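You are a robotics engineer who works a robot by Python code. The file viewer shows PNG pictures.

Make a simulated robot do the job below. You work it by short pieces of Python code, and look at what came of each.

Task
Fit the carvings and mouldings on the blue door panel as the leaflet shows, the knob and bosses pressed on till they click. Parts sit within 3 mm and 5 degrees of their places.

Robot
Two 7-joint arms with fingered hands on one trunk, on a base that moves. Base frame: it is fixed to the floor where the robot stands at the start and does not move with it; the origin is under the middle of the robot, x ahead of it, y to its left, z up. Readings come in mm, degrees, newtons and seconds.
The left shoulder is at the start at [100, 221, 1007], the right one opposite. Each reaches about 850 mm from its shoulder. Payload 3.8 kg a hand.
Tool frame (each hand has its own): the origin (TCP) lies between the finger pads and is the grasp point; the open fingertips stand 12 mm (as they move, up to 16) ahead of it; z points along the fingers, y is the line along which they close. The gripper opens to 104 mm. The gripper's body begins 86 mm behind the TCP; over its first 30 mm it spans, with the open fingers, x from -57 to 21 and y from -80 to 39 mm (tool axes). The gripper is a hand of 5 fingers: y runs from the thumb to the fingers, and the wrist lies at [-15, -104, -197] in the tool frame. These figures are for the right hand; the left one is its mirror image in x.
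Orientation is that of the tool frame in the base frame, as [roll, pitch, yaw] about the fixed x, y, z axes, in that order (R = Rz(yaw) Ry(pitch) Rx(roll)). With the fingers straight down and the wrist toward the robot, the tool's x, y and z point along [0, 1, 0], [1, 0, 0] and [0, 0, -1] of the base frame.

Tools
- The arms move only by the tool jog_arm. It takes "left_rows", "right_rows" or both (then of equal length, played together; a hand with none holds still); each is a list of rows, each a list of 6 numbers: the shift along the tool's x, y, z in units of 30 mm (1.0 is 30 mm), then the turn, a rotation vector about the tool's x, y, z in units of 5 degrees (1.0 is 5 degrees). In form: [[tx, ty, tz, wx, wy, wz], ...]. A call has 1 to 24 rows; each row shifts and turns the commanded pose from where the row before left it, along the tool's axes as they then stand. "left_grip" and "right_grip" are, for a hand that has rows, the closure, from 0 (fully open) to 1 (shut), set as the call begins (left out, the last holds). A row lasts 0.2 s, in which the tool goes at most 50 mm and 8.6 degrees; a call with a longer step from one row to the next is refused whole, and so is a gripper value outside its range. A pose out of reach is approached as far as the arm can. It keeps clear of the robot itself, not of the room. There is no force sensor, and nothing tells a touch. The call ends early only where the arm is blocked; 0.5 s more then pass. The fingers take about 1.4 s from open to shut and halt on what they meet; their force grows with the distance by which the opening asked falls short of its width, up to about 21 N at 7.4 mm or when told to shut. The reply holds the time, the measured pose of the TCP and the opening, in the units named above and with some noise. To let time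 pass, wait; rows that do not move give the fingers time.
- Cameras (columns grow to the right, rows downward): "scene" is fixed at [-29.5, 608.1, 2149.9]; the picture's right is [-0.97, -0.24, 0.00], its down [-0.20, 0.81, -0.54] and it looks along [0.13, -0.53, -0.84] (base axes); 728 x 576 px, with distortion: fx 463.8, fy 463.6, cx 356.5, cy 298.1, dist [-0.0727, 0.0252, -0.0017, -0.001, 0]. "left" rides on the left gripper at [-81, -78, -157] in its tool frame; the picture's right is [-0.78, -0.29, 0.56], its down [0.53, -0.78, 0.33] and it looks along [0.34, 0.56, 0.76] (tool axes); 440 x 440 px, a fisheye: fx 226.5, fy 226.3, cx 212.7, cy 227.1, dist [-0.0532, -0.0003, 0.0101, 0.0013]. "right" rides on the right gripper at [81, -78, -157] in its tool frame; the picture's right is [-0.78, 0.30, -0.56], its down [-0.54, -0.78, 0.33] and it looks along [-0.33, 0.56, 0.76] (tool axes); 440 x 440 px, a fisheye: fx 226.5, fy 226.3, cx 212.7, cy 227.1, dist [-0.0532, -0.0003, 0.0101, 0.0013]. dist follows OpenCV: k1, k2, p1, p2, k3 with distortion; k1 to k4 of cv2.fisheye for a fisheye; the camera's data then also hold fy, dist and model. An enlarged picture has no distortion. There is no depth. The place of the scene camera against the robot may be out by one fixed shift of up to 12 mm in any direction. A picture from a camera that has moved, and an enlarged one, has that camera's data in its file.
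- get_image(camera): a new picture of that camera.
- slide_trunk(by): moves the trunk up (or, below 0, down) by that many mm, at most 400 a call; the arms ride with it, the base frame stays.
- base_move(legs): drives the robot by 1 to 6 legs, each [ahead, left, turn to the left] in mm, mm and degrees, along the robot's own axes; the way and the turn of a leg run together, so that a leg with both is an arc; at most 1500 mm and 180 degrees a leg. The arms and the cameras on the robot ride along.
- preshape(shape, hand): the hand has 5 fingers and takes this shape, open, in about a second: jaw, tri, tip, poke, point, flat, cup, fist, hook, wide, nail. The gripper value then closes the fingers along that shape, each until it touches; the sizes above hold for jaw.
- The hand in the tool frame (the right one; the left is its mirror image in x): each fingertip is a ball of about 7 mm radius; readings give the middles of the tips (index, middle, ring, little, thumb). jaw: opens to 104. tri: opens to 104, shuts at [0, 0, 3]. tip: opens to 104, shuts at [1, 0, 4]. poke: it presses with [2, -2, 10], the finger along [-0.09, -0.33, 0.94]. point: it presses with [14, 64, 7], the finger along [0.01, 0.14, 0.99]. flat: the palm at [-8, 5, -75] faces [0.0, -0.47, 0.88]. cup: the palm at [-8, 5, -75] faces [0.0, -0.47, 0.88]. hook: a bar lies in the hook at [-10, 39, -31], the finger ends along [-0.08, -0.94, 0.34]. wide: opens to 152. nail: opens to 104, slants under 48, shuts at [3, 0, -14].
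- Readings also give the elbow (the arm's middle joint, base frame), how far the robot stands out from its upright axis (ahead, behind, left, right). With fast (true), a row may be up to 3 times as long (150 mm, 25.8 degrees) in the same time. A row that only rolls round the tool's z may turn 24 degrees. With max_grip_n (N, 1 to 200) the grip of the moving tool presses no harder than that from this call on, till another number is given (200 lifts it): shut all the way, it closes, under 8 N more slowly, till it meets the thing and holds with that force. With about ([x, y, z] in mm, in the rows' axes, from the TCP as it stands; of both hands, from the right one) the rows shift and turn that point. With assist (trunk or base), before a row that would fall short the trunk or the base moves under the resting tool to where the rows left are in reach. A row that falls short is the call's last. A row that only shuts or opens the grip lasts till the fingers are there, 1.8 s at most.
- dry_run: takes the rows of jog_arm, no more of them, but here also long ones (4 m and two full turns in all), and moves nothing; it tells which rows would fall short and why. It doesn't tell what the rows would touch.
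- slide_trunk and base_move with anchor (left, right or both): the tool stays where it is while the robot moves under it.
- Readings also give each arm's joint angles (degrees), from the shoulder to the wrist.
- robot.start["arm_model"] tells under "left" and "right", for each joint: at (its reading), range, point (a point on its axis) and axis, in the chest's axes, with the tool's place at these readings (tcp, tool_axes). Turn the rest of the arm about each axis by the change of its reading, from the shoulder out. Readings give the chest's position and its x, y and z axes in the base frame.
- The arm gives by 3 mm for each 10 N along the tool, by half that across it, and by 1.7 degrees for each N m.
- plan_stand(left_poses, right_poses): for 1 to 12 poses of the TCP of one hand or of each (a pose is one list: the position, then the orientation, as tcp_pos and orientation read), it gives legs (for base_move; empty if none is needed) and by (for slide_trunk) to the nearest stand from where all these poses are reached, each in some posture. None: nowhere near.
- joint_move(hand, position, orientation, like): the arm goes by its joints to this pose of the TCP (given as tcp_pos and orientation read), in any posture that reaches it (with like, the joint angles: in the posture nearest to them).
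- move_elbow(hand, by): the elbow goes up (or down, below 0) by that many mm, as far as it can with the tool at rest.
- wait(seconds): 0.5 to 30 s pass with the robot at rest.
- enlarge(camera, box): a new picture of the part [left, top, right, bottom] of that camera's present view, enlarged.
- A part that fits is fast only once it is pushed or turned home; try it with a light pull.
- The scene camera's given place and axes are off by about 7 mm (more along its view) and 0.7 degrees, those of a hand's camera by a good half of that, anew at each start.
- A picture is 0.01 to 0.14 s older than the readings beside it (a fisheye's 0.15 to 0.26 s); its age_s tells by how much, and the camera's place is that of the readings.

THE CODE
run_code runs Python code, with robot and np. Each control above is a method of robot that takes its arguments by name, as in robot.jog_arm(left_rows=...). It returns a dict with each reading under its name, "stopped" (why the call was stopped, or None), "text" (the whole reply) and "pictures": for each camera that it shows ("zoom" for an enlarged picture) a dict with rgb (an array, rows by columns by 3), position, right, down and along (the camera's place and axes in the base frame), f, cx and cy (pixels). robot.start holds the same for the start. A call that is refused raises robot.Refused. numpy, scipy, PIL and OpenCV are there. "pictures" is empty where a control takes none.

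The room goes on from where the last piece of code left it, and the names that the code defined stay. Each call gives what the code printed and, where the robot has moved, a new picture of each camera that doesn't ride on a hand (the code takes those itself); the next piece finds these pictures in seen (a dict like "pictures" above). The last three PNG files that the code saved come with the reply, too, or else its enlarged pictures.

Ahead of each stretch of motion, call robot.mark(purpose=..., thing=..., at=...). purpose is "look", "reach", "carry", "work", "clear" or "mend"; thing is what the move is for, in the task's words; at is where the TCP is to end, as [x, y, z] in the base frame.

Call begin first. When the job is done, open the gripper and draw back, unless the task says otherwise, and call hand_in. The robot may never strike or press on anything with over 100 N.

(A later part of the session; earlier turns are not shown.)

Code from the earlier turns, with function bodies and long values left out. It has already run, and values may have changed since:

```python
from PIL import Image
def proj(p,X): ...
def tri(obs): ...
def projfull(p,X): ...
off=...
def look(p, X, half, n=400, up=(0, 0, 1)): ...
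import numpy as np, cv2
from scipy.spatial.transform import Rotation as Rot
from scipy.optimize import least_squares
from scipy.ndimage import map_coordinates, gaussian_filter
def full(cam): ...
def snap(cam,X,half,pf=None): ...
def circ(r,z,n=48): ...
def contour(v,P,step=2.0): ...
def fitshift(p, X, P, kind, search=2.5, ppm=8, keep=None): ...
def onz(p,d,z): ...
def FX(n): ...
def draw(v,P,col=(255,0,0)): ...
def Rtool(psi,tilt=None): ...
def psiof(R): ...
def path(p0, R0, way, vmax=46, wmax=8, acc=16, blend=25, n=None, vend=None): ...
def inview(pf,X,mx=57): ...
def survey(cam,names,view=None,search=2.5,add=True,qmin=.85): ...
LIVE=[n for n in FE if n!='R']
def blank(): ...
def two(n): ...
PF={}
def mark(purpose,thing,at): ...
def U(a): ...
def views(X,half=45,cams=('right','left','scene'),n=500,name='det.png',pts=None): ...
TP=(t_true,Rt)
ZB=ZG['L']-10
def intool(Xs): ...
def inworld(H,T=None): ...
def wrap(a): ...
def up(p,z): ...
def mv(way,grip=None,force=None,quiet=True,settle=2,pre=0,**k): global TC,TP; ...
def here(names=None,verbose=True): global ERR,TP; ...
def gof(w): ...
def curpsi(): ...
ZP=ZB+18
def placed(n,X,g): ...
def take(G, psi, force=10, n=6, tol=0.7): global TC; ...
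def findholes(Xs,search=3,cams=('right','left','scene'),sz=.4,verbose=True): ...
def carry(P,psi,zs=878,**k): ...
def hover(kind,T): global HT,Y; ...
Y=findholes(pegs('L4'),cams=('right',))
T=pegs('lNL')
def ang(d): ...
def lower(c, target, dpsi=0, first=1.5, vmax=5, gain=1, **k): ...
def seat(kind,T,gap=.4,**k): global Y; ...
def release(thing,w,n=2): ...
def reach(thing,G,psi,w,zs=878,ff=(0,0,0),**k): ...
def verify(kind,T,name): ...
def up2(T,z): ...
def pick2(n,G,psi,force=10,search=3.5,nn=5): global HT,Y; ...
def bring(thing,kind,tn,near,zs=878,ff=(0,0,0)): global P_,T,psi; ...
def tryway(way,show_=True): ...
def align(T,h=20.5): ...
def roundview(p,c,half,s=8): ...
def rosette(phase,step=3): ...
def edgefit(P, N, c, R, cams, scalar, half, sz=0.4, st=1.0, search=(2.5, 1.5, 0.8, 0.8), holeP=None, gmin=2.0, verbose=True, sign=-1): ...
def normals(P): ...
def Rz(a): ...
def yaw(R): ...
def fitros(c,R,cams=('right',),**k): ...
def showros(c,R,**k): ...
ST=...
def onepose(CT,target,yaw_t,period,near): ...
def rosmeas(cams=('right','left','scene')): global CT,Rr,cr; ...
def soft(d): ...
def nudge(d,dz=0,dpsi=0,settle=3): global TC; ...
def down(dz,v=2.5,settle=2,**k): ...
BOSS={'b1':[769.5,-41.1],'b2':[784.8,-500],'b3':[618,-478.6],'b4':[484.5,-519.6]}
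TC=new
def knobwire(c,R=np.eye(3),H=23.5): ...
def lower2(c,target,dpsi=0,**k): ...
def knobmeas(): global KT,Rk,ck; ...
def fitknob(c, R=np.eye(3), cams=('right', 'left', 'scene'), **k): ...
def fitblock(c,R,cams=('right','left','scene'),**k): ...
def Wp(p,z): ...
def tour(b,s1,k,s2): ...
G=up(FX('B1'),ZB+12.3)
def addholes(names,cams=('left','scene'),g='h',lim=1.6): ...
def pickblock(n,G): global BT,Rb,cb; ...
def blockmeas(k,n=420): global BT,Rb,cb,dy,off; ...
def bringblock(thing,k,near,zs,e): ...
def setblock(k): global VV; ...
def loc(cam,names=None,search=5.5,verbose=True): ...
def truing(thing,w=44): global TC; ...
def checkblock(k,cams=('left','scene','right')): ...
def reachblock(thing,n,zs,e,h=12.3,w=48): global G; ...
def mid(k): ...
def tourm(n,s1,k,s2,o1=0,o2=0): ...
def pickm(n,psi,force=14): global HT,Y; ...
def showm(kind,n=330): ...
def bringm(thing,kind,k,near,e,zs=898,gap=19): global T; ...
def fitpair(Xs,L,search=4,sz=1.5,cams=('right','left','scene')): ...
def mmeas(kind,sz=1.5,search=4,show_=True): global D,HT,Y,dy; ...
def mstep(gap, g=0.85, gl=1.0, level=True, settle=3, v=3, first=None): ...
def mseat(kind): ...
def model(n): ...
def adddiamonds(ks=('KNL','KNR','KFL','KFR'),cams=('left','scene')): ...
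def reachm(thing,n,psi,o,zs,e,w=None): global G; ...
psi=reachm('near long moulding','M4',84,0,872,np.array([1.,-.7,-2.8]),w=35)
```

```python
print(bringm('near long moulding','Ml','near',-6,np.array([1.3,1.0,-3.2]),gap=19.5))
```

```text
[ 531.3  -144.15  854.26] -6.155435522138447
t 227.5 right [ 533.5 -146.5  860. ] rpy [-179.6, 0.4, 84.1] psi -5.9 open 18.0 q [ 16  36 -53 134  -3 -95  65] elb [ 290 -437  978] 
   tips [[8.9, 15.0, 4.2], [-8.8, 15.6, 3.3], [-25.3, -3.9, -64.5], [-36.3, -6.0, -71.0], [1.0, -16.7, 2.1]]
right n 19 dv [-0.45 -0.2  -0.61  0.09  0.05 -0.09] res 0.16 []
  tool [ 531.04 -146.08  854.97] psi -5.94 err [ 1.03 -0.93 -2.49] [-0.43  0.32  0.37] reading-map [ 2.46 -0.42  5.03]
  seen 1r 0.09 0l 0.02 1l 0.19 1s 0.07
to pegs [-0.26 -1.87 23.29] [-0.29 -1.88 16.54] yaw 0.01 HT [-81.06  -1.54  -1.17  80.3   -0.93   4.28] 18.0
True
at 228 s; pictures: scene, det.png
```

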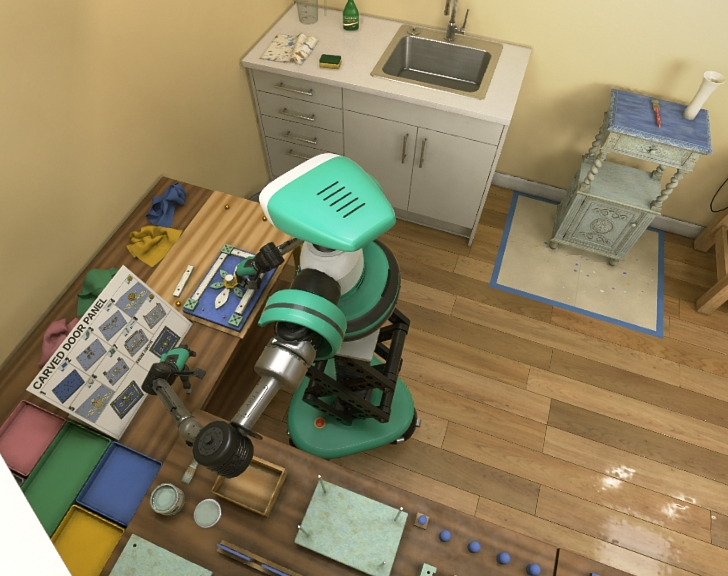

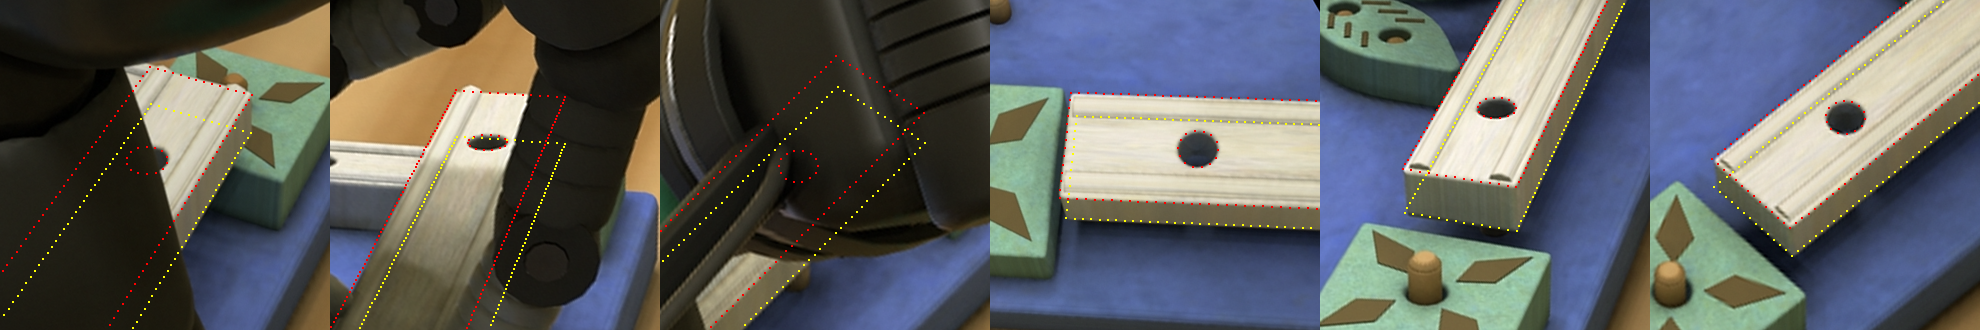

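```python
mstep(16)
mmeas('Ml')
```

```text
step [ 0.15  0.98 -3.23] yaw -0.01 tilt [ 1.9 -0.2  0. ]
right n 20 dv [-0.59 -0.28 -0.46 -0.    0.05 -0.04] res 0.16 []
  tool [ 531.93 -145.25  851.72] psi -5.92 err [ 1.78 -1.08 -2.51] [-0.49  0.04  0.4 ] reading-map [ 0.77 -1.05  4.58]
  seen 1r 0.03 0l 0.00 1l 0.15 1s 0.22
to pegs [ 1.82 -1.51 17.13] [-0.99 -1.11 15.56] yaw 1.01 HT [-81.39  -0.33  -0.94  79.95  -2.49   4.63] 16.1
at 229 s; pictures: scene, det.png
```

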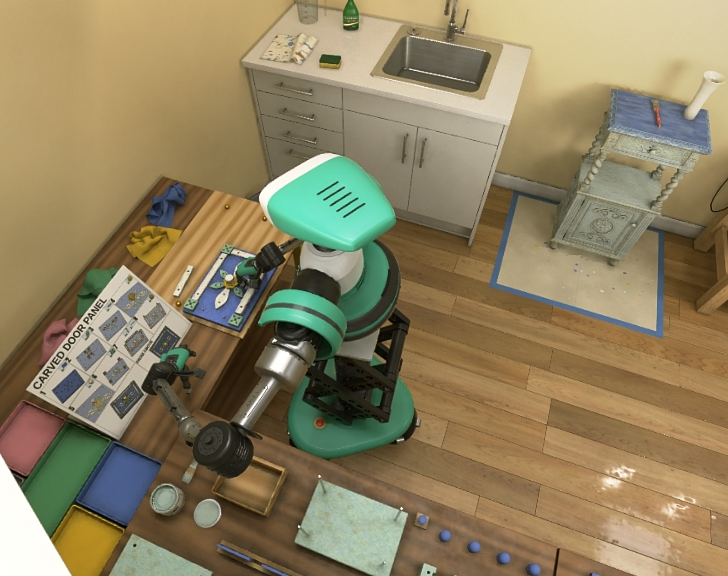

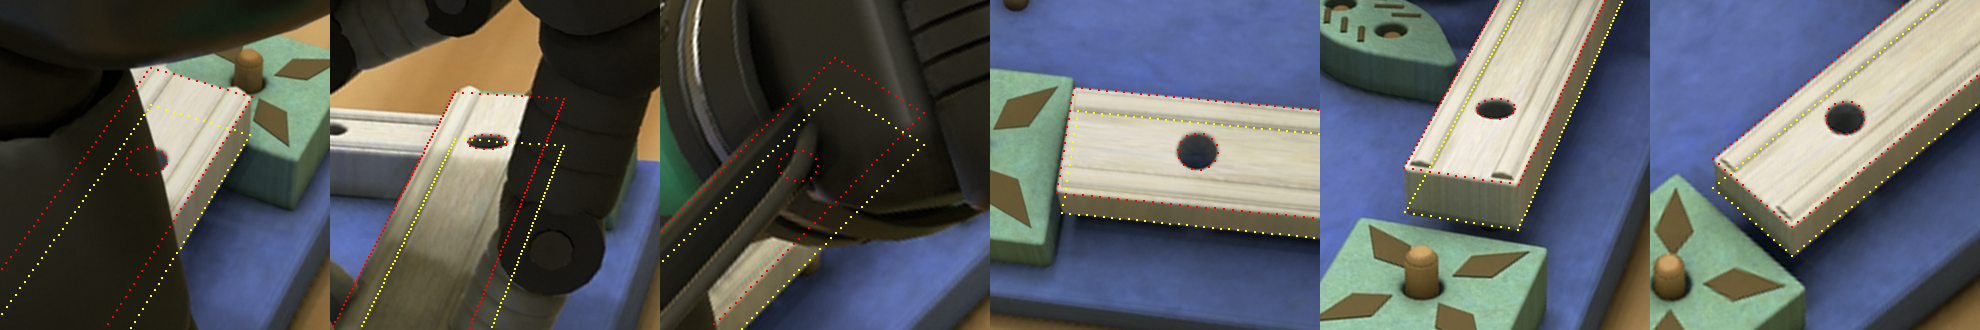

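```python
mstep(15.0,gl=1.3,level=False)
mmeas('Ml')
```

```text
step [-0.29  0.91 -0.56] yaw -0.86 tilt [ 0. -0.  0.]
right n 19 dv [ 0.07  0.9  -1.63 -0.06  0.08 -0.02] res 0.17 []
  tool [ 530.46 -143.57  850.23] psi -6.97 err [ 0.59 -0.31 -3.43] [-0.03  0.16  0.2 ] reading-map [ 1.14 -1.83  4.87]
  seen 1r 0.03 0l 0.00 1l 0.02 1s 0.11
to pegs [-1.06  0.42 15.02] [-0.99  0.54 14.62] yaw -0.02 HT [-81.32  -0.26  -0.94  80.02  -2.49   4.73] 16.1
at 230 s; pictures: scene, det.png
```

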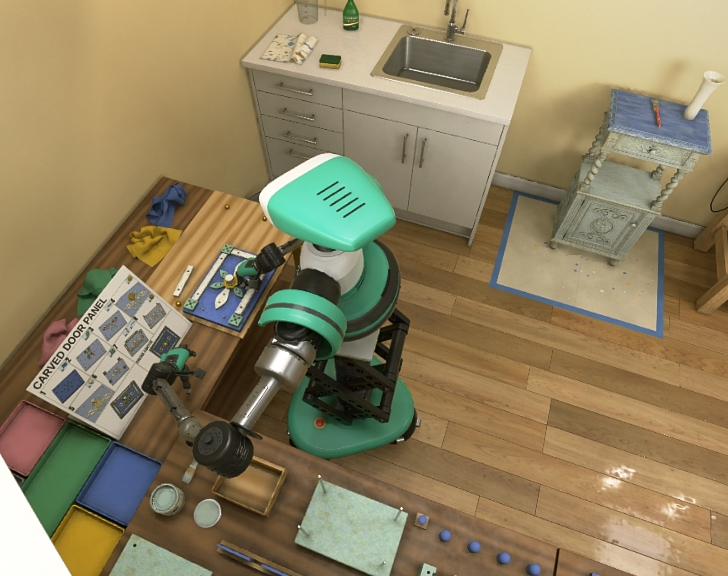

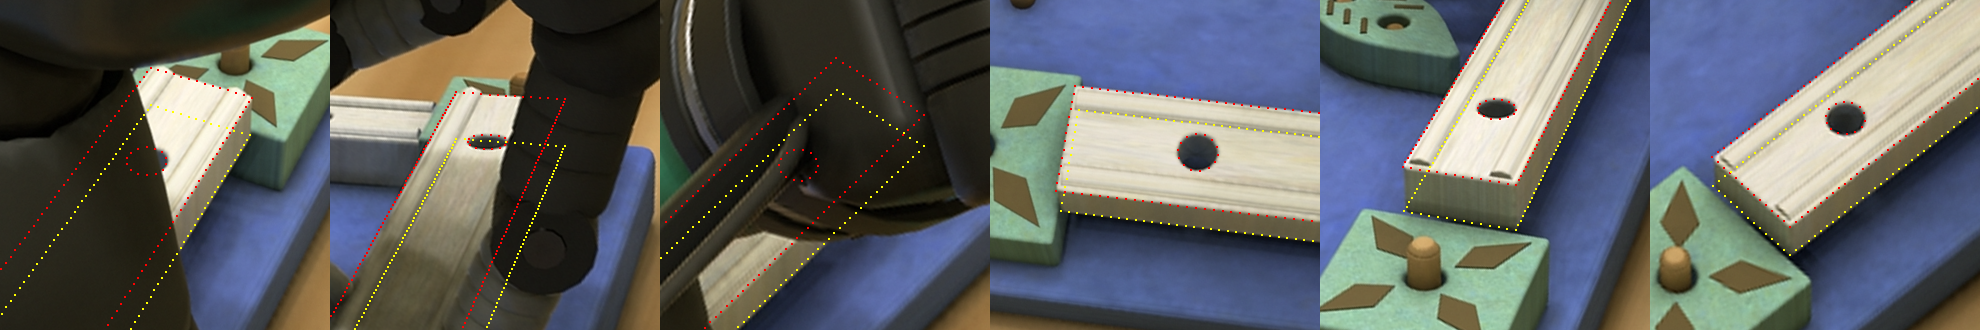

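```python
T=T+[-.25,.1,0];D=Y-up2(T,ZP+10)
print(mseat('Ml'))
```

```text
step [ 0.43 -0.21 -9.62] yaw 0.02 tilt [ 0. -0.  0.]
right n 19 dv [ 0.36  0.14 -0.39  0.04  0.01 -0.12] res 0.15 []
  tool [ 531.67 -143.31  841.46] psi -6.90 err [ 1.38  0.16 -2.59] [-0.01  0.17  0.26] reading-map [ 1.33 -1.19  5.14]
  seen 1r 0.04 0l 0.00 1l 0.01 1s 0.11
to pegs [0.43 0.55 6.5 ] [0.19 0.71 5.95] yaw 0.09 HT [-81.33  -0.33  -1.22  79.99  -2.66   4.64] 16.1
step [-0.09 -0.17 -5.95] yaw -0.05 tilt [ 0. -0. -0.]
right n 19 dv [ 0.09 -0.04 -1.16 -0.06 -0.06 -0.04] res 0.14 []
  tool [ 530.96 -143.38  835.6 ] psi -6.88 err [ 0.76  0.26 -2.5 ] [-0.01  0.22  0.32] reading-map [ 1.24 -0.12  5.1 ]
  seen 1r 0.07 0l 0.00 1l 0.08 1s 0.07
to pegs [-0.42  0.46  0.24] [-0.02  0.54  0.29] yaw -0.14 HT [-81.38  -0.5   -0.81  79.97  -2.13   4.45] 16.7
True
at 232 s; pictures: scene, det.png
```

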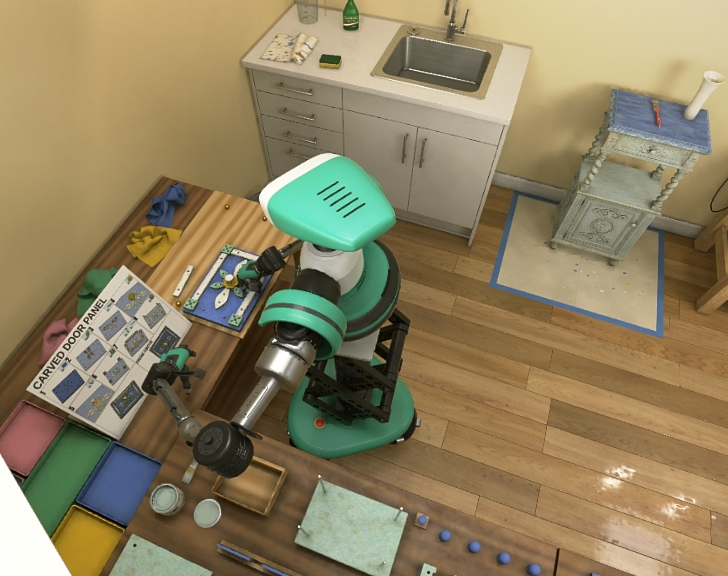

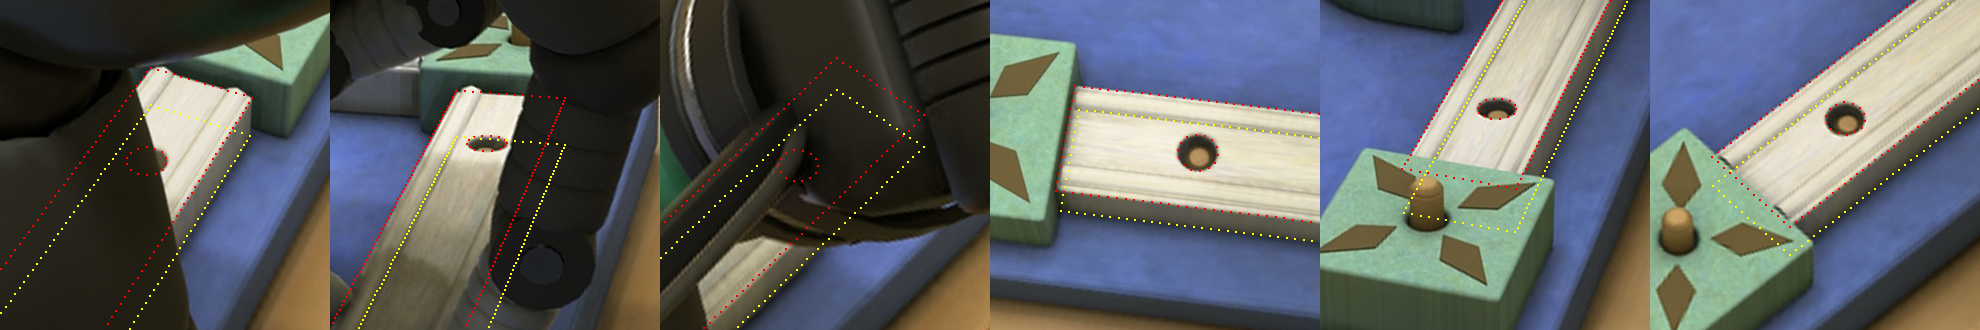

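```python
release('near long moulding',30)
psi=reachm('left short moulding','M1',1,25,897,np.array([1.7,.4,-3.5]),w=35)
verify('Ml',T,'near moulding');addholes(['pNl','pNr'])
if np.linalg.norm((TP[0]-G)[:2])<3.5 and abs(TP[0][2]-G[2])<2.5:
    ok=pickm('M1',psi);print(ok)
    if ok: print(bringm('left short moulding','Ms','left',84,np.array([.7,.5,-3.0]),zs=884,gap=19.5))
    else: views(G,60)
else: views(G,60)
```

```text
open 28.3 tips [[8.9, 22.1, 4.4], [-9.0, 22.2, 4.0], [0.3, -22.3, 3.0]] tcp [532.2, -143.4, 840.5]
t 238.0 right [ 793.9 -157.9  821.9] rpy [-179.7, 0.2, 91.1] psi 1.1 open 34.8 q [ 42  17 -44  77  15 -66  38] elb [ 411 -351 1011] 
   tips [[8.7, 24.6, 3.2], [-8.8, 24.8, 3.9], [-24.5, -7.5, -56.4], [-37.0, -7.8, -61.9], [0.0, -24.9, 3.3]]
right n 14 dv [ 0.48 -0.38 -1.17  0.09  0.09  0.01] res 0.13 []
  tool [ 792.08 -157.15  817.37] psi 1.17 err [ 0.4   0.81 -3.34] [-0.22  0.09  0.13] reading-map [ 1.82 -0.75  4.53]
near moulding vs pegs [[-0.8, 0.9, 0.2], [-0.0, 0.8, 0.3]]
pNl [-0.2  0.7  0. ]; pNr [-1.1  0.9  0. ]; 
corr [ 1.3  -0.41 -0.66] 0 open 17.5 tips [[9.5, 16.7, 3.5], [-9.0, 15.8, 4.6], [0.2, -16.2, 3.7]]
  hole 0 moved [0.9  0.54 0.12] | r[0.9 0.6] q1.00 l[ 1.5 -0.2] q0.99 s[1.1 0.2] q1.00
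  hole 1 moved [ 0.83  0.2  -0.  ] | r[0.8 0.2] q0.82
HT [-15.22   0.09   0.95  66.22   0.36   0.45] len 81.45
True
[653.44 -32.13 853.7 ] 83.9726601211193
t 243.7 right [653.5 -32.9 858. ] rpy [-179.9, -0.5, 173.7] psi 83.7 open 17.3 q [ 46  20 -52  87  67 -71 -39] elb [ 423 -362 1024] 
   tips [[9.5, 16.7, 3.5], [-9.0, 15.8, 4.6], [-24.4, -4.8, -65.0], [-37.3, -5.5, -69.8], [0.2, -16.2, 3.7]]
right n 14 dv [-1.13 -1.51 -0.94  0.15 -0.11  0.01] res 0.15 []
  tool [653.01 -32.51 853.22] psi 84.02 err [ 0.27  0.12 -3.49] [0.09 0.69 0.2 ] reading-map [ 0.49 -0.39  4.78]
  seen 0r 0.07 1r 0.07 1l 0.05 0s 0.30 1s 0.02
to pegs [-1.02 -0.54 19.19] [-0.92 -0.73 19.56] yaw 0.13 HT [-14.52  -0.13   0.35  66.54   0.01   0.96] 17.3
True
at 244 s; pictures: scene, det.png
```

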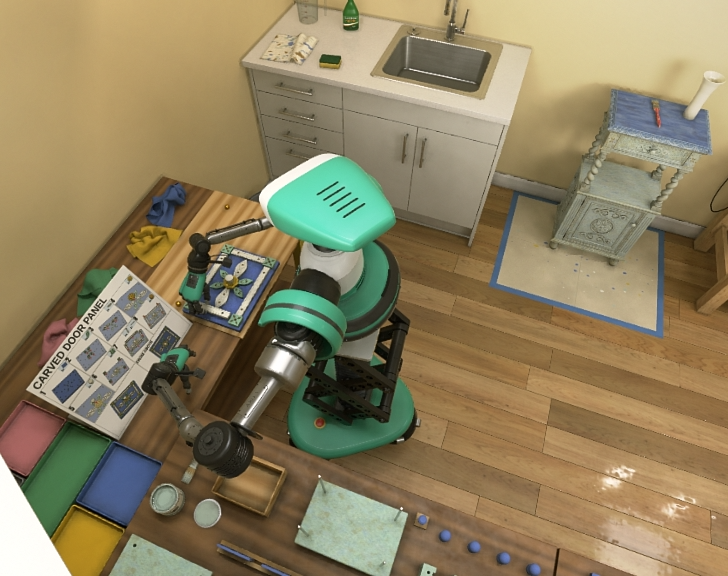

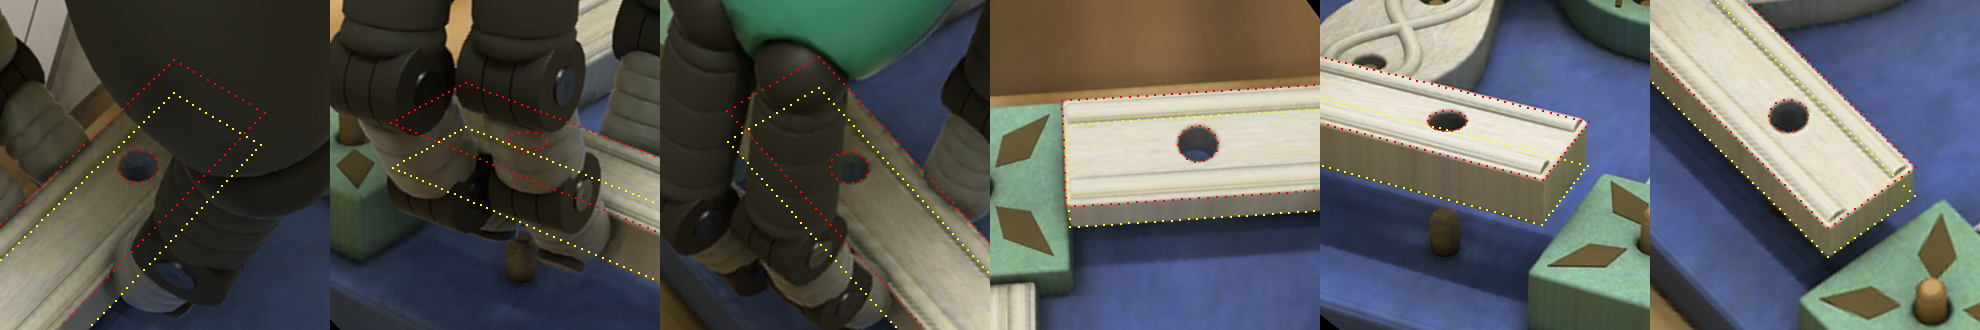

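```python
T=T+[-.2,.05,0];D=Y-up2(T,ZP+10)
mstep(15.2)
ok=mmeas('Ms')
if ok and np.linalg.norm(D[:,:2],axis=1).max()<1.2: print(mseat('Ms'))
```

```text
step [ 0.42  0.33 -3.99] yaw -0.11 tilt [-0. -0. -0.]
right n 14 dv [-1.91 -2.49 -1.31  0.15 -0.11  0.  ] res 0.12 []
  tool [653.66 -32.   849.3 ] psi 83.97 err [ 0.5   0.3  -3.42] [0.13 0.65 0.25] reading-map [ 1.84 -0.3   5.  ]
  seen 0r 0.03 1r 0.04 1l 0.01 0s 0.15 1s 0.07
to pegs [-0.09  0.01 15.11] [ 0.   -0.08 15.39] yaw 0.06 HT [-14.6   -0.03   0.51  66.48   0.14   1.18] 17.3
step [  0.02  -0.   -10.11] yaw -0.05 tilt [-0. -0. -0.]
right n 14 dv [-2.34 -2.68 -0.89  0.1  -0.1   0.09] res 0.11 []
  tool [654.16 -32.25 839.28] psi 84.01 err [ 0.98  0.06 -3.33] [0.14 0.68 0.35] reading-map [ 0.64 -1.25  4.62]
  seen 0r 0.00 1r 0.03 1l 0.12 1s 0.24
to pegs [ 0.42 -0.18  4.92] [ 0.48 -0.3   5.97] yaw 0.09 HT [-14.6    0.02   0.67  66.52   0.22   0.61] 17.3
step [-0.13  0.05 -4.92] yaw -0.04 tilt [-0. -0.  0.]
right n 14 dv [-1.48 -3.55 -0.88  0.2  -0.1  -0.08] res 0.15 []
  tool [654.07 -31.27 834.41] psi 84.00 err [ 1.02  0.99 -3.27] [0.13 0.75 0.38] reading-map [ 1.83 -1.53  4.59]
  seen 0r 0.00 1r 0.01 1l 0.04 1s 0.02
to pegs [0.4  0.59 0.34] [0.49 0.81 0.17] yaw -0.16 HT [-14.69  -0.17   0.37  66.42   0.36   1.61] 18.6
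True
at 248 s; pictures: scene, det.png
```

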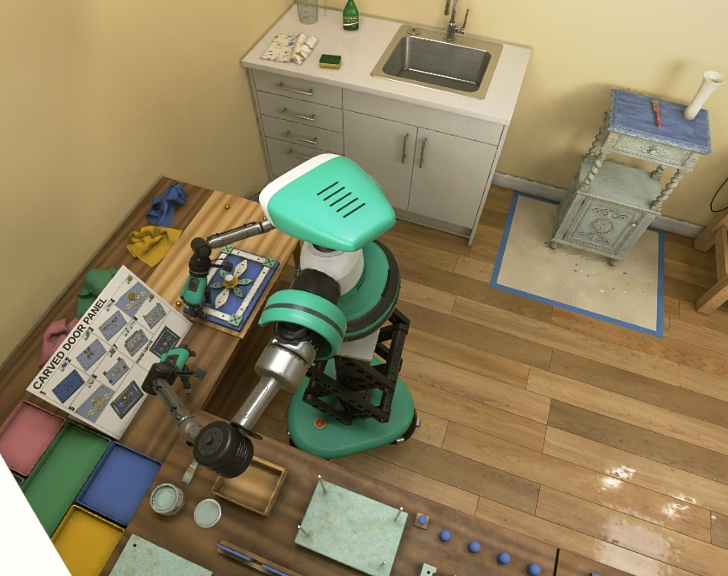

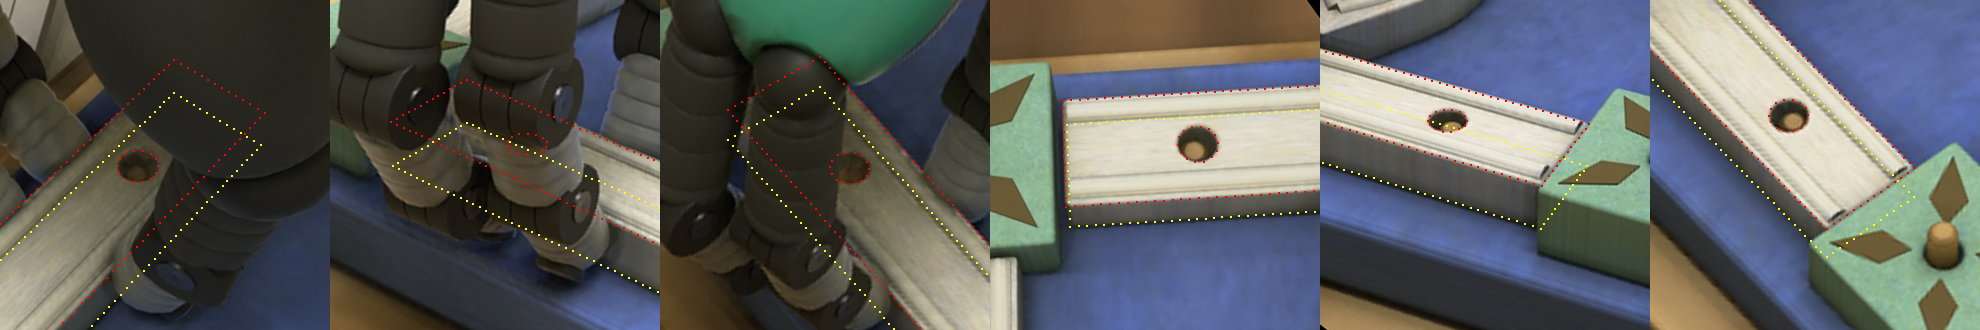

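```python
X=TP[0]+[0,0,55]
HV=views(X,95,('left','scene'),700,None)
for v in HV:
    for z in range(0,-131,-20):
        for y in (0,20,40,60):
            q=proj(v,inworld([24,y,z]));cv2.circle(v['rgb'],(int(q[0]),int(q[1])),2,(255,0,0) if y else (255,255,0),-1)
    E=np.linspace([692.3,14,801.5],[840.3,-.9,1059.9],40);draw(v,E,(0,0,255))
pr=full('right');im=cv2.resize(pr['rgb'],(700,700),interpolation=cv2.INTER_CUBIC)
for q in projfull(pr,E)*700/440:cv2.circle(im,(int(q[0]),int(q[1])),1,(0,0,255),-1)
Image.fromarray(np.hstack([v['rgb'] for v in HV]+[im])).save('det.png')
```

```text
at 248 s; pictures: none, as the robot has not moved
```

```python
Image.open('det.png').resize((1890,630),Image.LANCZOS).save('det1.png');print(TP[0],psiof(TP[1]))
```

```text
[654.07 -31.27 834.41] 84.00135726339805
at 248 s; pictures: det1.png
```

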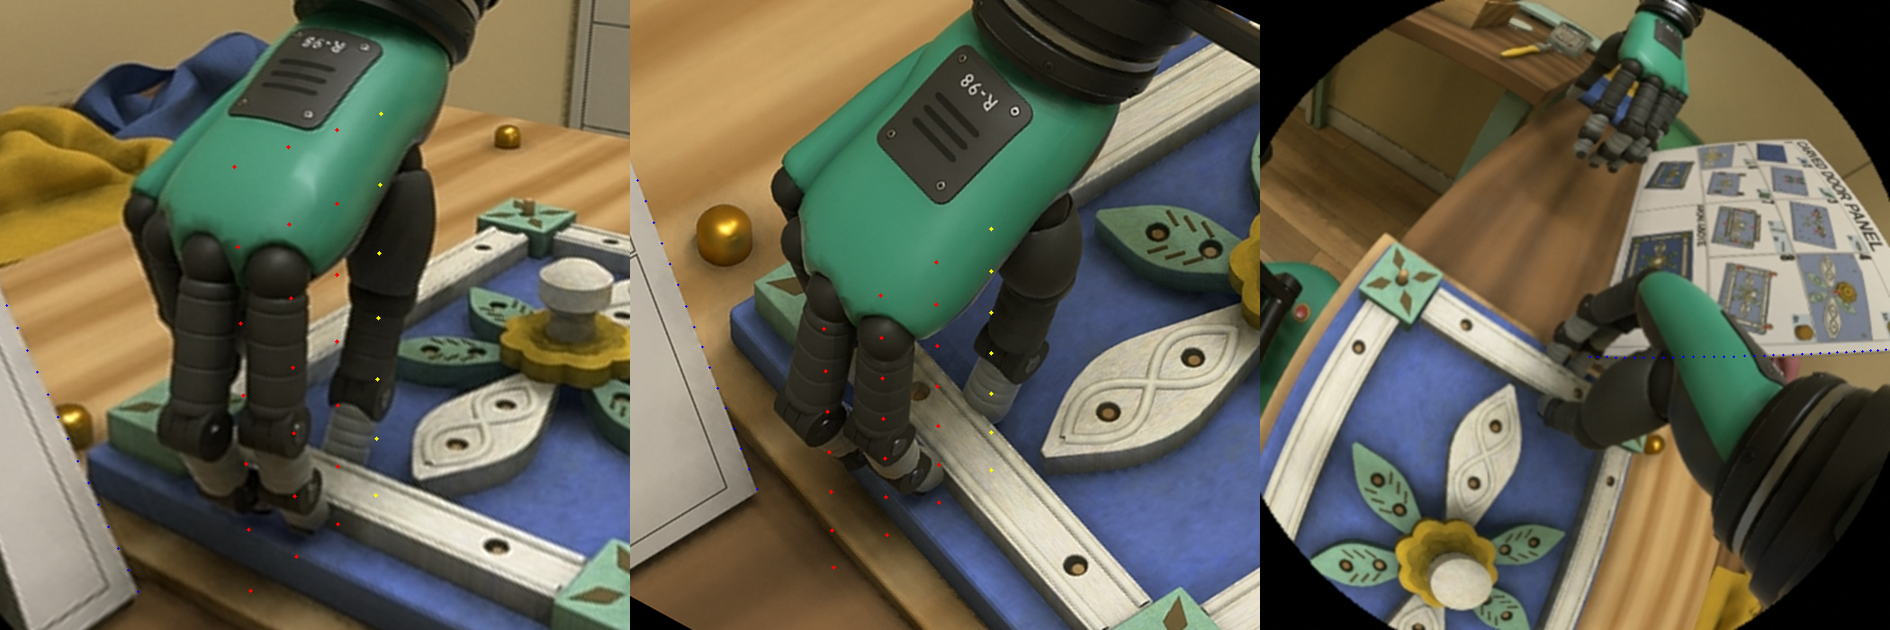

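```python
KN_={'iM':((277,274),(254,339)),'mM':((207,257),(192,295)),'rM':((165,232),(168,238)),'lM':((143,215),(160,186)),'iP':((272,430),(248,447)),'mP':((200,433),(178,420))}
KT_={}
for n,(a,b) in KN_.items():
    X,e=tri([(HV[0],a[0]/.9,a[1]/.9),(HV[1],b[0]/.9,b[1]/.9)]);KT_[n]=intool([X])[0];print(n,KT_[n],e)
def seg(a,b,r,n=6): return [np.r_[q,r] for q in np.linspace(a,b,n)]
SP=np.array(seg(KT_['iP'],KT_['iM'],11)+seg(KT_['mP'],KT_['mM'],11)+seg(KT_['rM'],KT_['lM'],12)+seg(KT_['iM']+[-2,-4,-4],[4,-45,-125],17)+seg(KT_['mM']+[0,-4,-6],[-15,-45,-128],19)+seg([-15,-60,-140],[-15,-104,-197],45)+seg([-15,-80,-165],[82,-80,-163],14)+[[82,-82,-168,32]]+seg([0,-40,-25],[3,-35,-75],16))
E0=np.array([692.3,14,801.5]);E1=np.array([840.3,-.9,1059.9]);ev=np.array([50,418,0.]);ev/=np.linalg.norm(ev)
LF=np.array([E0+(E1-E0)*s+ev*w_ for s in np.linspace(0,1,60) for w_ in np.arange(0,200,6)])
def clear(p,psi):
    W=np.asarray(p)+SP[:,:3]@Rtool(psi).T;return (np.linalg.norm(W[:,None]-LF[None],axis=2)-SP[:,3:]).min()
b=np.array([769.5,-41.1,818])
for s in (-6,20,30,40,50,60,84):
    print(s,*['%5.0f'%clear(b+[0,0,dz],s) for dz in (0,15,30,45,60)],' at KFL',*['%5.0f'%clear(up(FX('KFL'),z),s) for z in (849,865,880)])
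blank()
```

```text
iM [ 12.96  31.66 -81.25] [0.3, 0.3]
mM [ -9.05  36.77 -83.02] [0.8, 0.8]
rM [-30.59  30.31 -83.75] [0.5, 0.5]
lM [-49.46  20.01 -82.16] [0.2, 0.2]
iP [ 16.6   38.52 -37.52] [1.3, 1.3]
mP [ -4.77  47.22 -33.91] [0.4, 0.4]
-6    24    22    22    21    21  at KFL    24    23    23
20    23    19    17    13     9  at KFL     8     8    11
30    21    17    12     8     6  at KFL     3     6    11
40    19    13     8     4     3  at KFL     2     8     9
50    15     9     4     1     2  at KFL     5     3     5
60    11     6     2     1    -1  at KFL    -2    -0     5
84     6     3    -0    -4    -4  at KFL     3    11    19
at 248 s; pictures: x.png
```

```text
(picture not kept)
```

```python
release('left short moulding',28)
e=np.array([.8,.7,-3.4]);psi=48
G=np.r_[BOSS['b1'],ZB+12.2]-1.0*U(psi)
way=[(up(TC[0],868),curpsi()),([745,-105,870]-e*[1,1,0],psi),(G-e+[0,-32,24],psi),(G-e+[0,0,16.5],psi)]
ps_=path(*TC,way,vend=6,blend=12);print(np.round([clear(p+e,psiof(R)) for p,R in ps_]));print(np.round([p[2] for p,R in ps_]))
if min(clear(p+e,psiof(R)) for p,R in ps_)>7.5:
    mark('reach','first boss',G)
    mv(way[:1],settle=0,acc=12)
    mv(way[1:],grip=gof(24),vend=5,blend=12,settle=3,quiet=False)
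    here();PF['left'],_=loc('left',verbose=False);verify('Ms',T,'left moulding');addholes(['pLn','pLf'])
    VV=views(G+[0,0,15],55,n=450)
```

```text
open 28.7 tips [[8.8, 21.5, 3.8], [-8.6, 19.3, 4.7], [-0.2, -21.5, 3.1]] tcp [656.0, -32.7, 839.1]
[45. 51. 40. 31. 37. 49. 57. 37. 22. 13. 10.]
[847. 867. 868. 869. 869. 870. 864. 848. 841. 839. 838.]
t 253.3 right [771.5 -41.1 838.4] rpy [-180.0, -0.1, 138.3] psi 48.3 open 22.2 q [ 50  11 -50  68  47 -58 -11] elb [ 447 -321 1032] 
   tips [[8.3, 19.4, 4.1], [-9.6, 18.9, 4.6], [-25.2, -6.8, -55.8], [-36.3, -7.9, -62.0], [0.2, -21.1, 2.4]]
right n 7 dv [-1.61 -1.98  0.15  0.02 -0.05 -0.11] res 0.10 []
  tool [769.49 -41.01 832.31] psi 48.48 err [ 1.46  1.53 -5.29] [0.05 0.11 0.48] reading-map [ 2.01 -0.09  6.09]
left moulding vs pegs [[0.5, 0.7, 0.0], [0.5, 0.8, 0.1]]
pLn [ 0.3  0.9 -0. ]; pLf [ 0.2  0.8 -0. ];
at 253 s; pictures: scene, det.png
```

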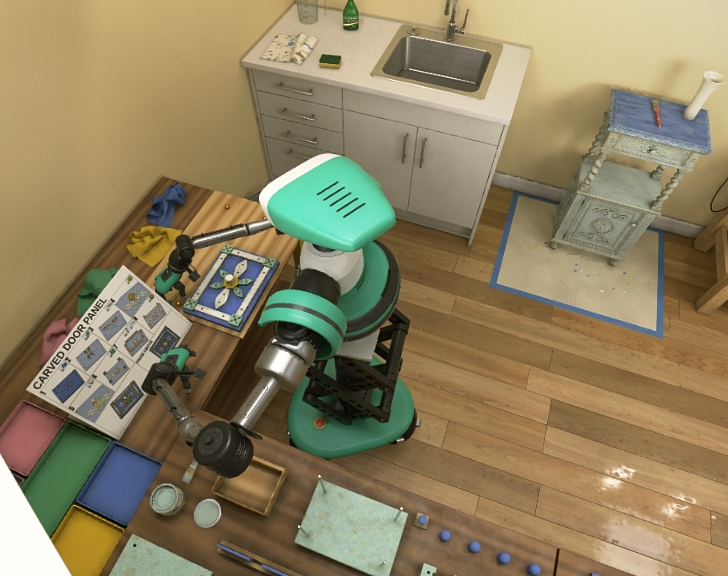

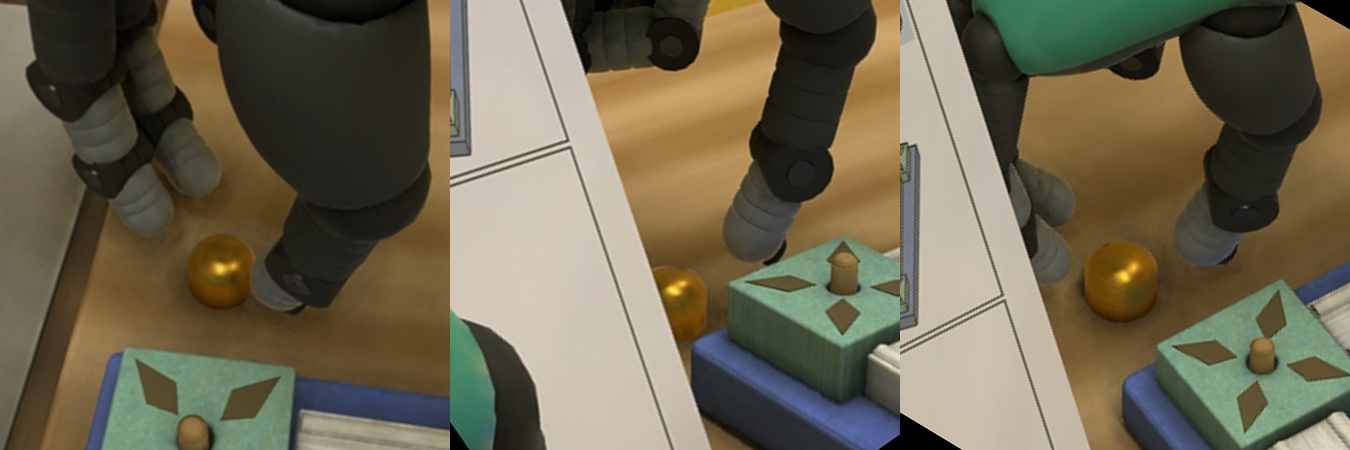

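```python
BP=np.vstack([circ(8.9,0),circ(8.9,8.5),circ(7.4,11.7),circ(4.3,14.2),circ(.5,15)])-[0,0,7]
def fitboss(X,cams=('right','left','scene'),sz=.5,search=3,qmin=.4,verbose=True):
    ms=[]
    for c in cams:
        pf=full(c)
        if not inview(pf,X,61):continue
        p=snap(c,X,max(24,np.linalg.norm(X-pf['position'])*(.13 if c!='scene' else .08)),pf);m=fitshift(p,X,BP,'gold',search)
        if m and m['q']>qmin and abs(m['dr'])<.4:m['p']=p;ms.append(m)
    M=np.diag([1e-3,1e-3,1/sz**2]);b=M@X
    for m in ms:
        Q=np.eye(3)-np.outer(m['d'],m['d']);w=m['q']**2/{'right':.12,'left':.15,'scene':.2}[m['p']['cam']]**2;M=M+w*Q;b=b+w*Q@m['p']['position']
    Y=np.linalg.solve(M,b)
    if verbose:print('  boss moved',Y-X,*['%s q%.2f dr%.2f r%.2f'%(m['p']['cam'][0],m['q'],m['dr'],np.linalg.norm(np.cross(Y-m['p']['position'],m['d']))) for m in ms])
    return Y,len(ms)
def showboss(X,half=24,n=420,cams=('right','left','scene')):
    vs=views(X-[0,0,4],half,cams,n,None)
    for v in vs:
        c,_=contour(v,X+BP,7)
        for q in c:cv2.circle(v['rgb'],(int(round(q[0])),int(round(q[1]))),1,(255,0,0),-1)
    Image.fromarray(np.hstack([v['rgb'] for v in vs])).save('det.png');return vs
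cb,_=fitboss(np.r_[BOSS['b1'],ZB+7],('right','scene'),sz=.05)
G=up(cb,ZB+12.1)-.4*U(psi)
lower2(TP[0],G,settle=2);here(verbose=False);print(TP[0]-G)
take(G,psiof(TP[1]),12,6);here()
cb,_=fitboss(cb,('right','scene'),sz=.1);OT=intool([cb])[0];print(OT)
VV=showboss(cb,cams=('right','scene'))
```

```text
boss moved [-0.24  0.14 -0.  ] r q0.79 dr0.05 r0.07 s q0.76 dr-0.07 r0.23
corr [ -0.27  -0.14 -14.71] 0.00
[-0.31 -0.36 -0.34]
corr [0. 0. 0.] 0 open 9.5 tips [[8.4, 11.4, 4.5], [-9.5, 10.4, 3.6], [-0.2, -11.8, 2.8]]
right n 8 dv [-1.52 -0.82 -0.09  0.03 -0.07 -0.18] res 0.11 []
  tool [768.91 -41.23 817.49] psi 48.48 err [ 1.15  1.45 -5.41] [0.14 0.2  0.48] reading-map [ 1.79 -0.97  5.21]
  boss moved [ 0.13  1.   -0.  ] r q0.45 dr0.13 r0.05 s q0.48 dr-0.13 r0.13
[0.46 1.27 4.99]
at 257 s; pictures: scene, det.png
```

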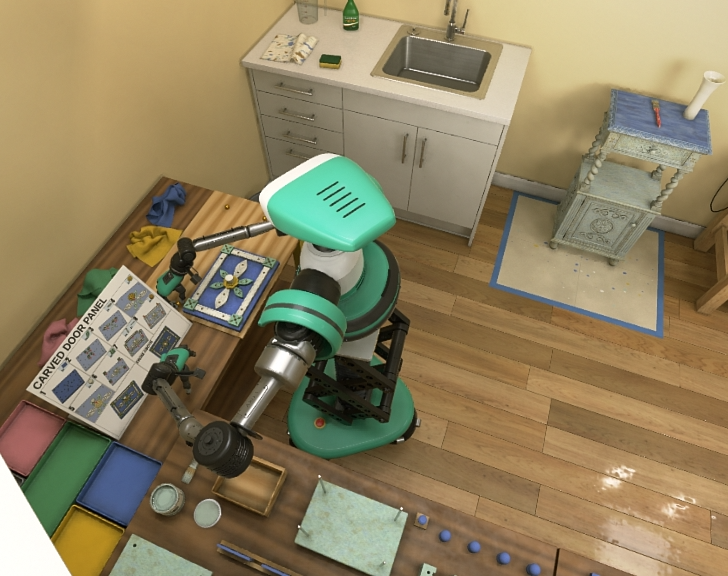

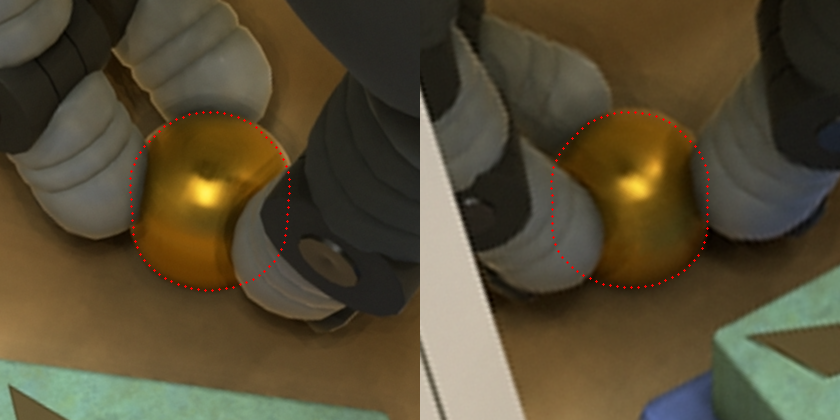

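```python
e=np.array([1.3,1.0,-4.0]);k='KFL';psi=-6
P_=up(FX(k),ZP+24+3+7)-Rtool(psi)@OT
way=[(TC[0]+[0,-3,13],curpsi()),([766,-90,856],40),([738,-76,874],psi),(up(P_-e,872),psi),(P_-e,psi)]
ps_=path(*TC,way,vend=5,blend=12);print(np.round([clear(p+e,psiof(R)) for p,R in ps_]))
def bossmeas(k,sz=.7,n=420):
    global cb,OT,off
    here();PF['left'],_=loc('left',verbose=False)
    cb,nn=fitboss(inworld(OT),sz=sz);OT=intool([cb])[0];off=cb-[0,0,7]-up(FX(k),ZP+14)
    print('bottom vs peg/block top',off,'OT',OT,'open',ST['right_opening'],[ST['right_fingertips'][i] for i in (0,1,4)])
    return showboss(cb,n=n)
if min(clear(p+e,psiof(R)) for p,R in ps_)>7.5:
    mark('carry','first boss',P_-[0,0,13])
    mv(way,vend=5,blend=12,settle=3,quiet=False)
    VV=bossmeas(k,n=500)
```

```text
[14. 32. 52. 52. 52. 52. 54. 55. 46. 32. 24. 24.]
t 260.5 right [714.1 -39.  866.1] rpy [-179.8, 0.4, 84.3] psi -5.7 open 8.7 q [ 41   7 -52  89   2 -87  56] elb [ 411 -300  997] 
   tips [[10.3, 10.6, 4.0], [-9.5, 10.4, 3.6], [-25.6, -5.2, -65.8], [-37.3, -5.2, -70.0], [-0.2, -11.8, 2.8]]
right n 18 dv [ 0.38 -0.56  0.02  0.06 -0.1  -0.09] res 0.14 []
  tool [711.78 -39.3  861.76] psi -5.50 err [ 1.58  0.4  -4.73] [-0.36  0.3   0.5 ] reading-map [2.32 0.3  4.34]
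  boss moved [ 0.09 -0.17 -0.35] l q0.44 dr0.05 r0.17 s q0.46 dr0.15 r0.22
bottom vs peg/block top [ 0.34 -0.8  11.91] OT [0.3  1.38 5.34] open 8.7 [[10.3, 10.6, 4.0], [-9.5, 10.4, 3.6], [-0.2, -11.8, 2.8]]
at 261 s; pictures: scene, det.png
```

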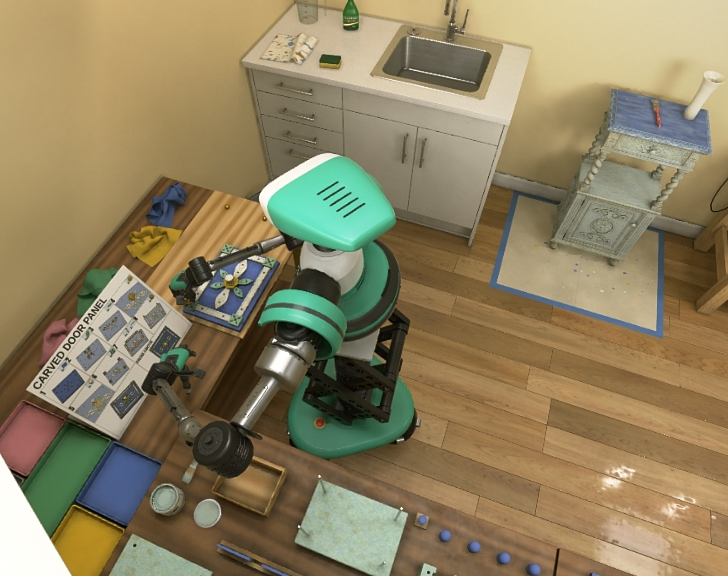

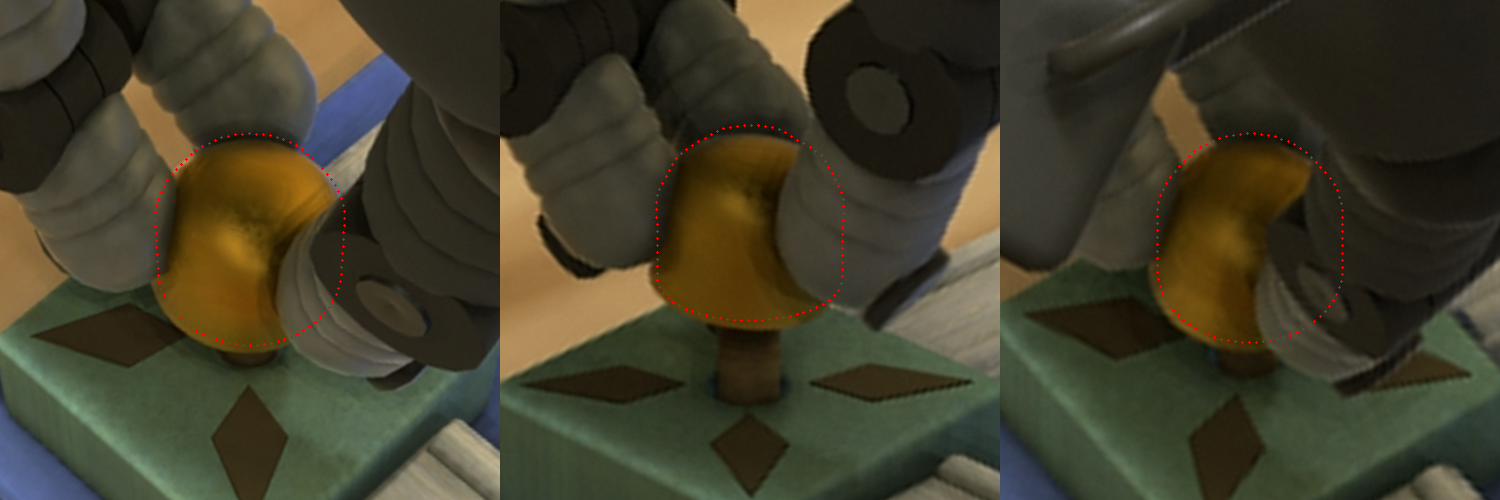

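```python
src20=r'''
BP0=np.vstack([circ(8.9,0,72),circ(8.9,8.5,72),circ(8.35,10.2,72),circ(7.4,11.7,72),circ(6,13.1,72),circ(4.3,14.2,72),circ(2.2,14.8,72),circ(.3,15,72)])
def occluders():
    f=np.array(ST['right_fingertips']);S=[]
    for i in (0,1):S+=[np.r_[f[i]+np.array([0,8,-12])*t,7.3+t] for t in (0,.33,.66,1)]+[np.r_[f[i]+[0,8,-12]+np.array([2,14,-26])*t,9] for t in (.3,.6,1)]
    S+=[np.r_[f[4]+np.array([0,-11,-18])*t,8+3*t] for t in (0,.25,.5,.75,1)]+[np.r_[f[4]+[0,-11,-18]+np.array([0,-8,-30])*t,12] for t in (.3,.6,1)]
    S=np.array(S);return inworld(S[:,:3]),S[:,3]
def sil(v,c,R,step=5):
    W=c+BP0@R.T;uv=proj(v,W);h=cv2.convexHull(uv.astype(np.float32),returnPoints=False)[:,0];P=[];
    for a,b in zip(h,np.roll(h,-1)):
        n=max(1,int(round(np.linalg.norm(uv[a]-uv[b])/step)));P+=list(np.linspace(BP0[a],BP0[b],n,endpoint=False))
    P=np.array(P);q=proj(v,c+P@R.T);t=np.roll(q,-1,0)-np.roll(q,1,0);n=np.stack([t[:,1],-t[:,0]],1);n/=np.linalg.norm(n,axis=1)[:,None]
    return P,q,n*np.sign(((q-q.mean(0))*n).sum(1).mean())
def fitboss2(c,R=np.eye(3),cams=('right','left','scene'),sz=1.,st=5.,occ=True,n=400,verbose=True):
    c0=np.array(c,float);V=[];OC,OR=occluders();x=np.zeros(5)
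    for cam in cams:
        pf=full(cam)
        if not inview(pf,c0,61):continue
        v=look(snap(cam,c0+[0,0,4],max(26,np.linalg.norm(c0-pf['position'])*(.1 if cam!='scene' else .07)),pf),c0+[0,0,4],22,n);f=v['rgb'].astype(float)
        f=gaussian_filter(f,(1,1,0));g=200*(f[...,0]-f[...,2])/(f.sum(-1)+25);v['g']=g;v['gy'],v['gx']=np.gradient(g);v['cam']=cam;V.append(v)
    ppm=n/44
    def pose(x):return c0+x[:3],Rot.from_rotvec(np.radians([x[3],x[4],0])).as_matrix()@R
    for sr in (2.5,1.5,.9,.9):
        c,Rn=pose(x);D=[]
        for v in V:
            P,q,nn=sil(v,c,Rn);W=c+P@Rn.T;d=W-v['position'];L=np.linalg.norm(d,axis=1);d/=L[:,None];rel=OC-v['position'];al=d@rel.T
            dist=np.sqrt(np.maximum((rel**2).sum(1)[None]-al**2,0));hid=((dist<OR+.6)&(al<L[:,None]+4)).any(1) if occ else np.zeros(len(P),bool)
            ts=np.arange(-sr*ppm,sr*ppm+.1,.25);Q=q[:,None]+nn[:,None]*ts[None,:,None]
            gx=map_coordinates(v['gx'],[Q[...,1],Q[...,0]],order=1);gy=map_coordinates(v['gy'],[Q[...,1],Q[...,0]],order=1)
            pr=-(gx*nn[:,:1]+gy*nn[:,1:]);pr*=np.abs(-gx*nn[:,1:]+gy*nn[:,:1])<.5*np.abs(pr);k=pr.argmax(1);mx=pr.max(1);E=q+nn*ts[k][:,None];I=E-nn*.9*ppm
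            ok=(mx>2.5)&(k>0)&(k<len(ts)-1)&~hid&(map_coordinates(v['g'],[I[:,1],I[:,0]],order=1)>62);D.append((v,P[ok],nn[ok],E[ok],len(P)))
        def rs(x):
            c,Rn=pose(x);return [((proj(v,c+P@Rn.T)-E)*nn).sum(1)/ppm for v,P,nn,E,_ in D]
        def res(x):
            r=np.concatenate([r/{'right':.2,'left':.25,'scene':.35}[d[0]['cam']] for r,d in zip(rs(x),D)])/max(1,sr*.8)
            return np.r_[np.sign(r)*np.sqrt(np.log1p(r*r))*.7,x/[4,4,sz,st,st]]
        x=least_squares(res,x).x
    c,Rn=pose(x)
    if verbose:print('  bossfit d',x,*['%s %d/%d/%d'%(d[0]['cam'][0],(np.abs(r)<.3).sum(),len(r),d[4]) for r,d in zip(rs(x),D)])
    for v,P,nn,E,_ in D:
        for q in sil(v,c,Rn,7)[1][::2]:cv2.circle(v['rgb'],(int(round(q[0])),int(round(q[1]))),1,(255,0,0),-1)
        for q in E[::2]:v['rgb'][int(round(q[1])),int(round(q[0]))]=(0,255,255)
    Image.fromarray(np.hstack([v['rgb'] for v in V])).save('det.png')
    return c,Rn
def bossmeas(k,sz=1.,n=400):
    global cb,Rb,BT,off
    here();PF['left'],_=loc('left',verbose=False)
    cb,Rb=fitboss2(inworld(BT[0]),TP[1]@BT[1],sz=sz,n=n);BT=(TP[1].T@(cb-TP[0]),TP[1].T@Rb);off=cb-up(KP_[k],ZP+14)
    print('bottom vs peg/block top',off,'up',Rb[:,2],'BT',BT[0],'open',ST['right_opening'],[ST['right_fingertips'][i] for i in (0,1,4)])
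'''
exec(src20)
KP_={k_:FX(k_)+[-.15,.1,0] for k_ in ('KFL','KFR','KNL','KNR')}
BT=(OT+[0,0,7],TP[1].T@np.eye(3))
bossmeas(k,n=520)
```

```text
right n 18 dv [ 0.38 -0.56  0.02  0.05 -0.1  -0.09] res 0.14 []
  tool [711.78 -39.3  861.76] psi -5.50 err [ 1.58  0.4  -4.73] [-0.36  0.3   0.5 ] reading-map [2.32 0.3  4.34]
  bossfit d [ 0.44  0.89 -0.62  3.4  -6.54] r 58/78/169 l 57/75/154 s 17/58/164
bottom vs peg/block top [ 0.89 -0.05 11.29] up [-0.11 -0.06  0.99] BT [ 1.23  1.73 12.95] open 8.7 [[10.3, 10.6, 4.0], [-9.5, 10.4, 3.6], [-0.2, -11.8, 2.8]]
at 261 s; pictures: det.png
```

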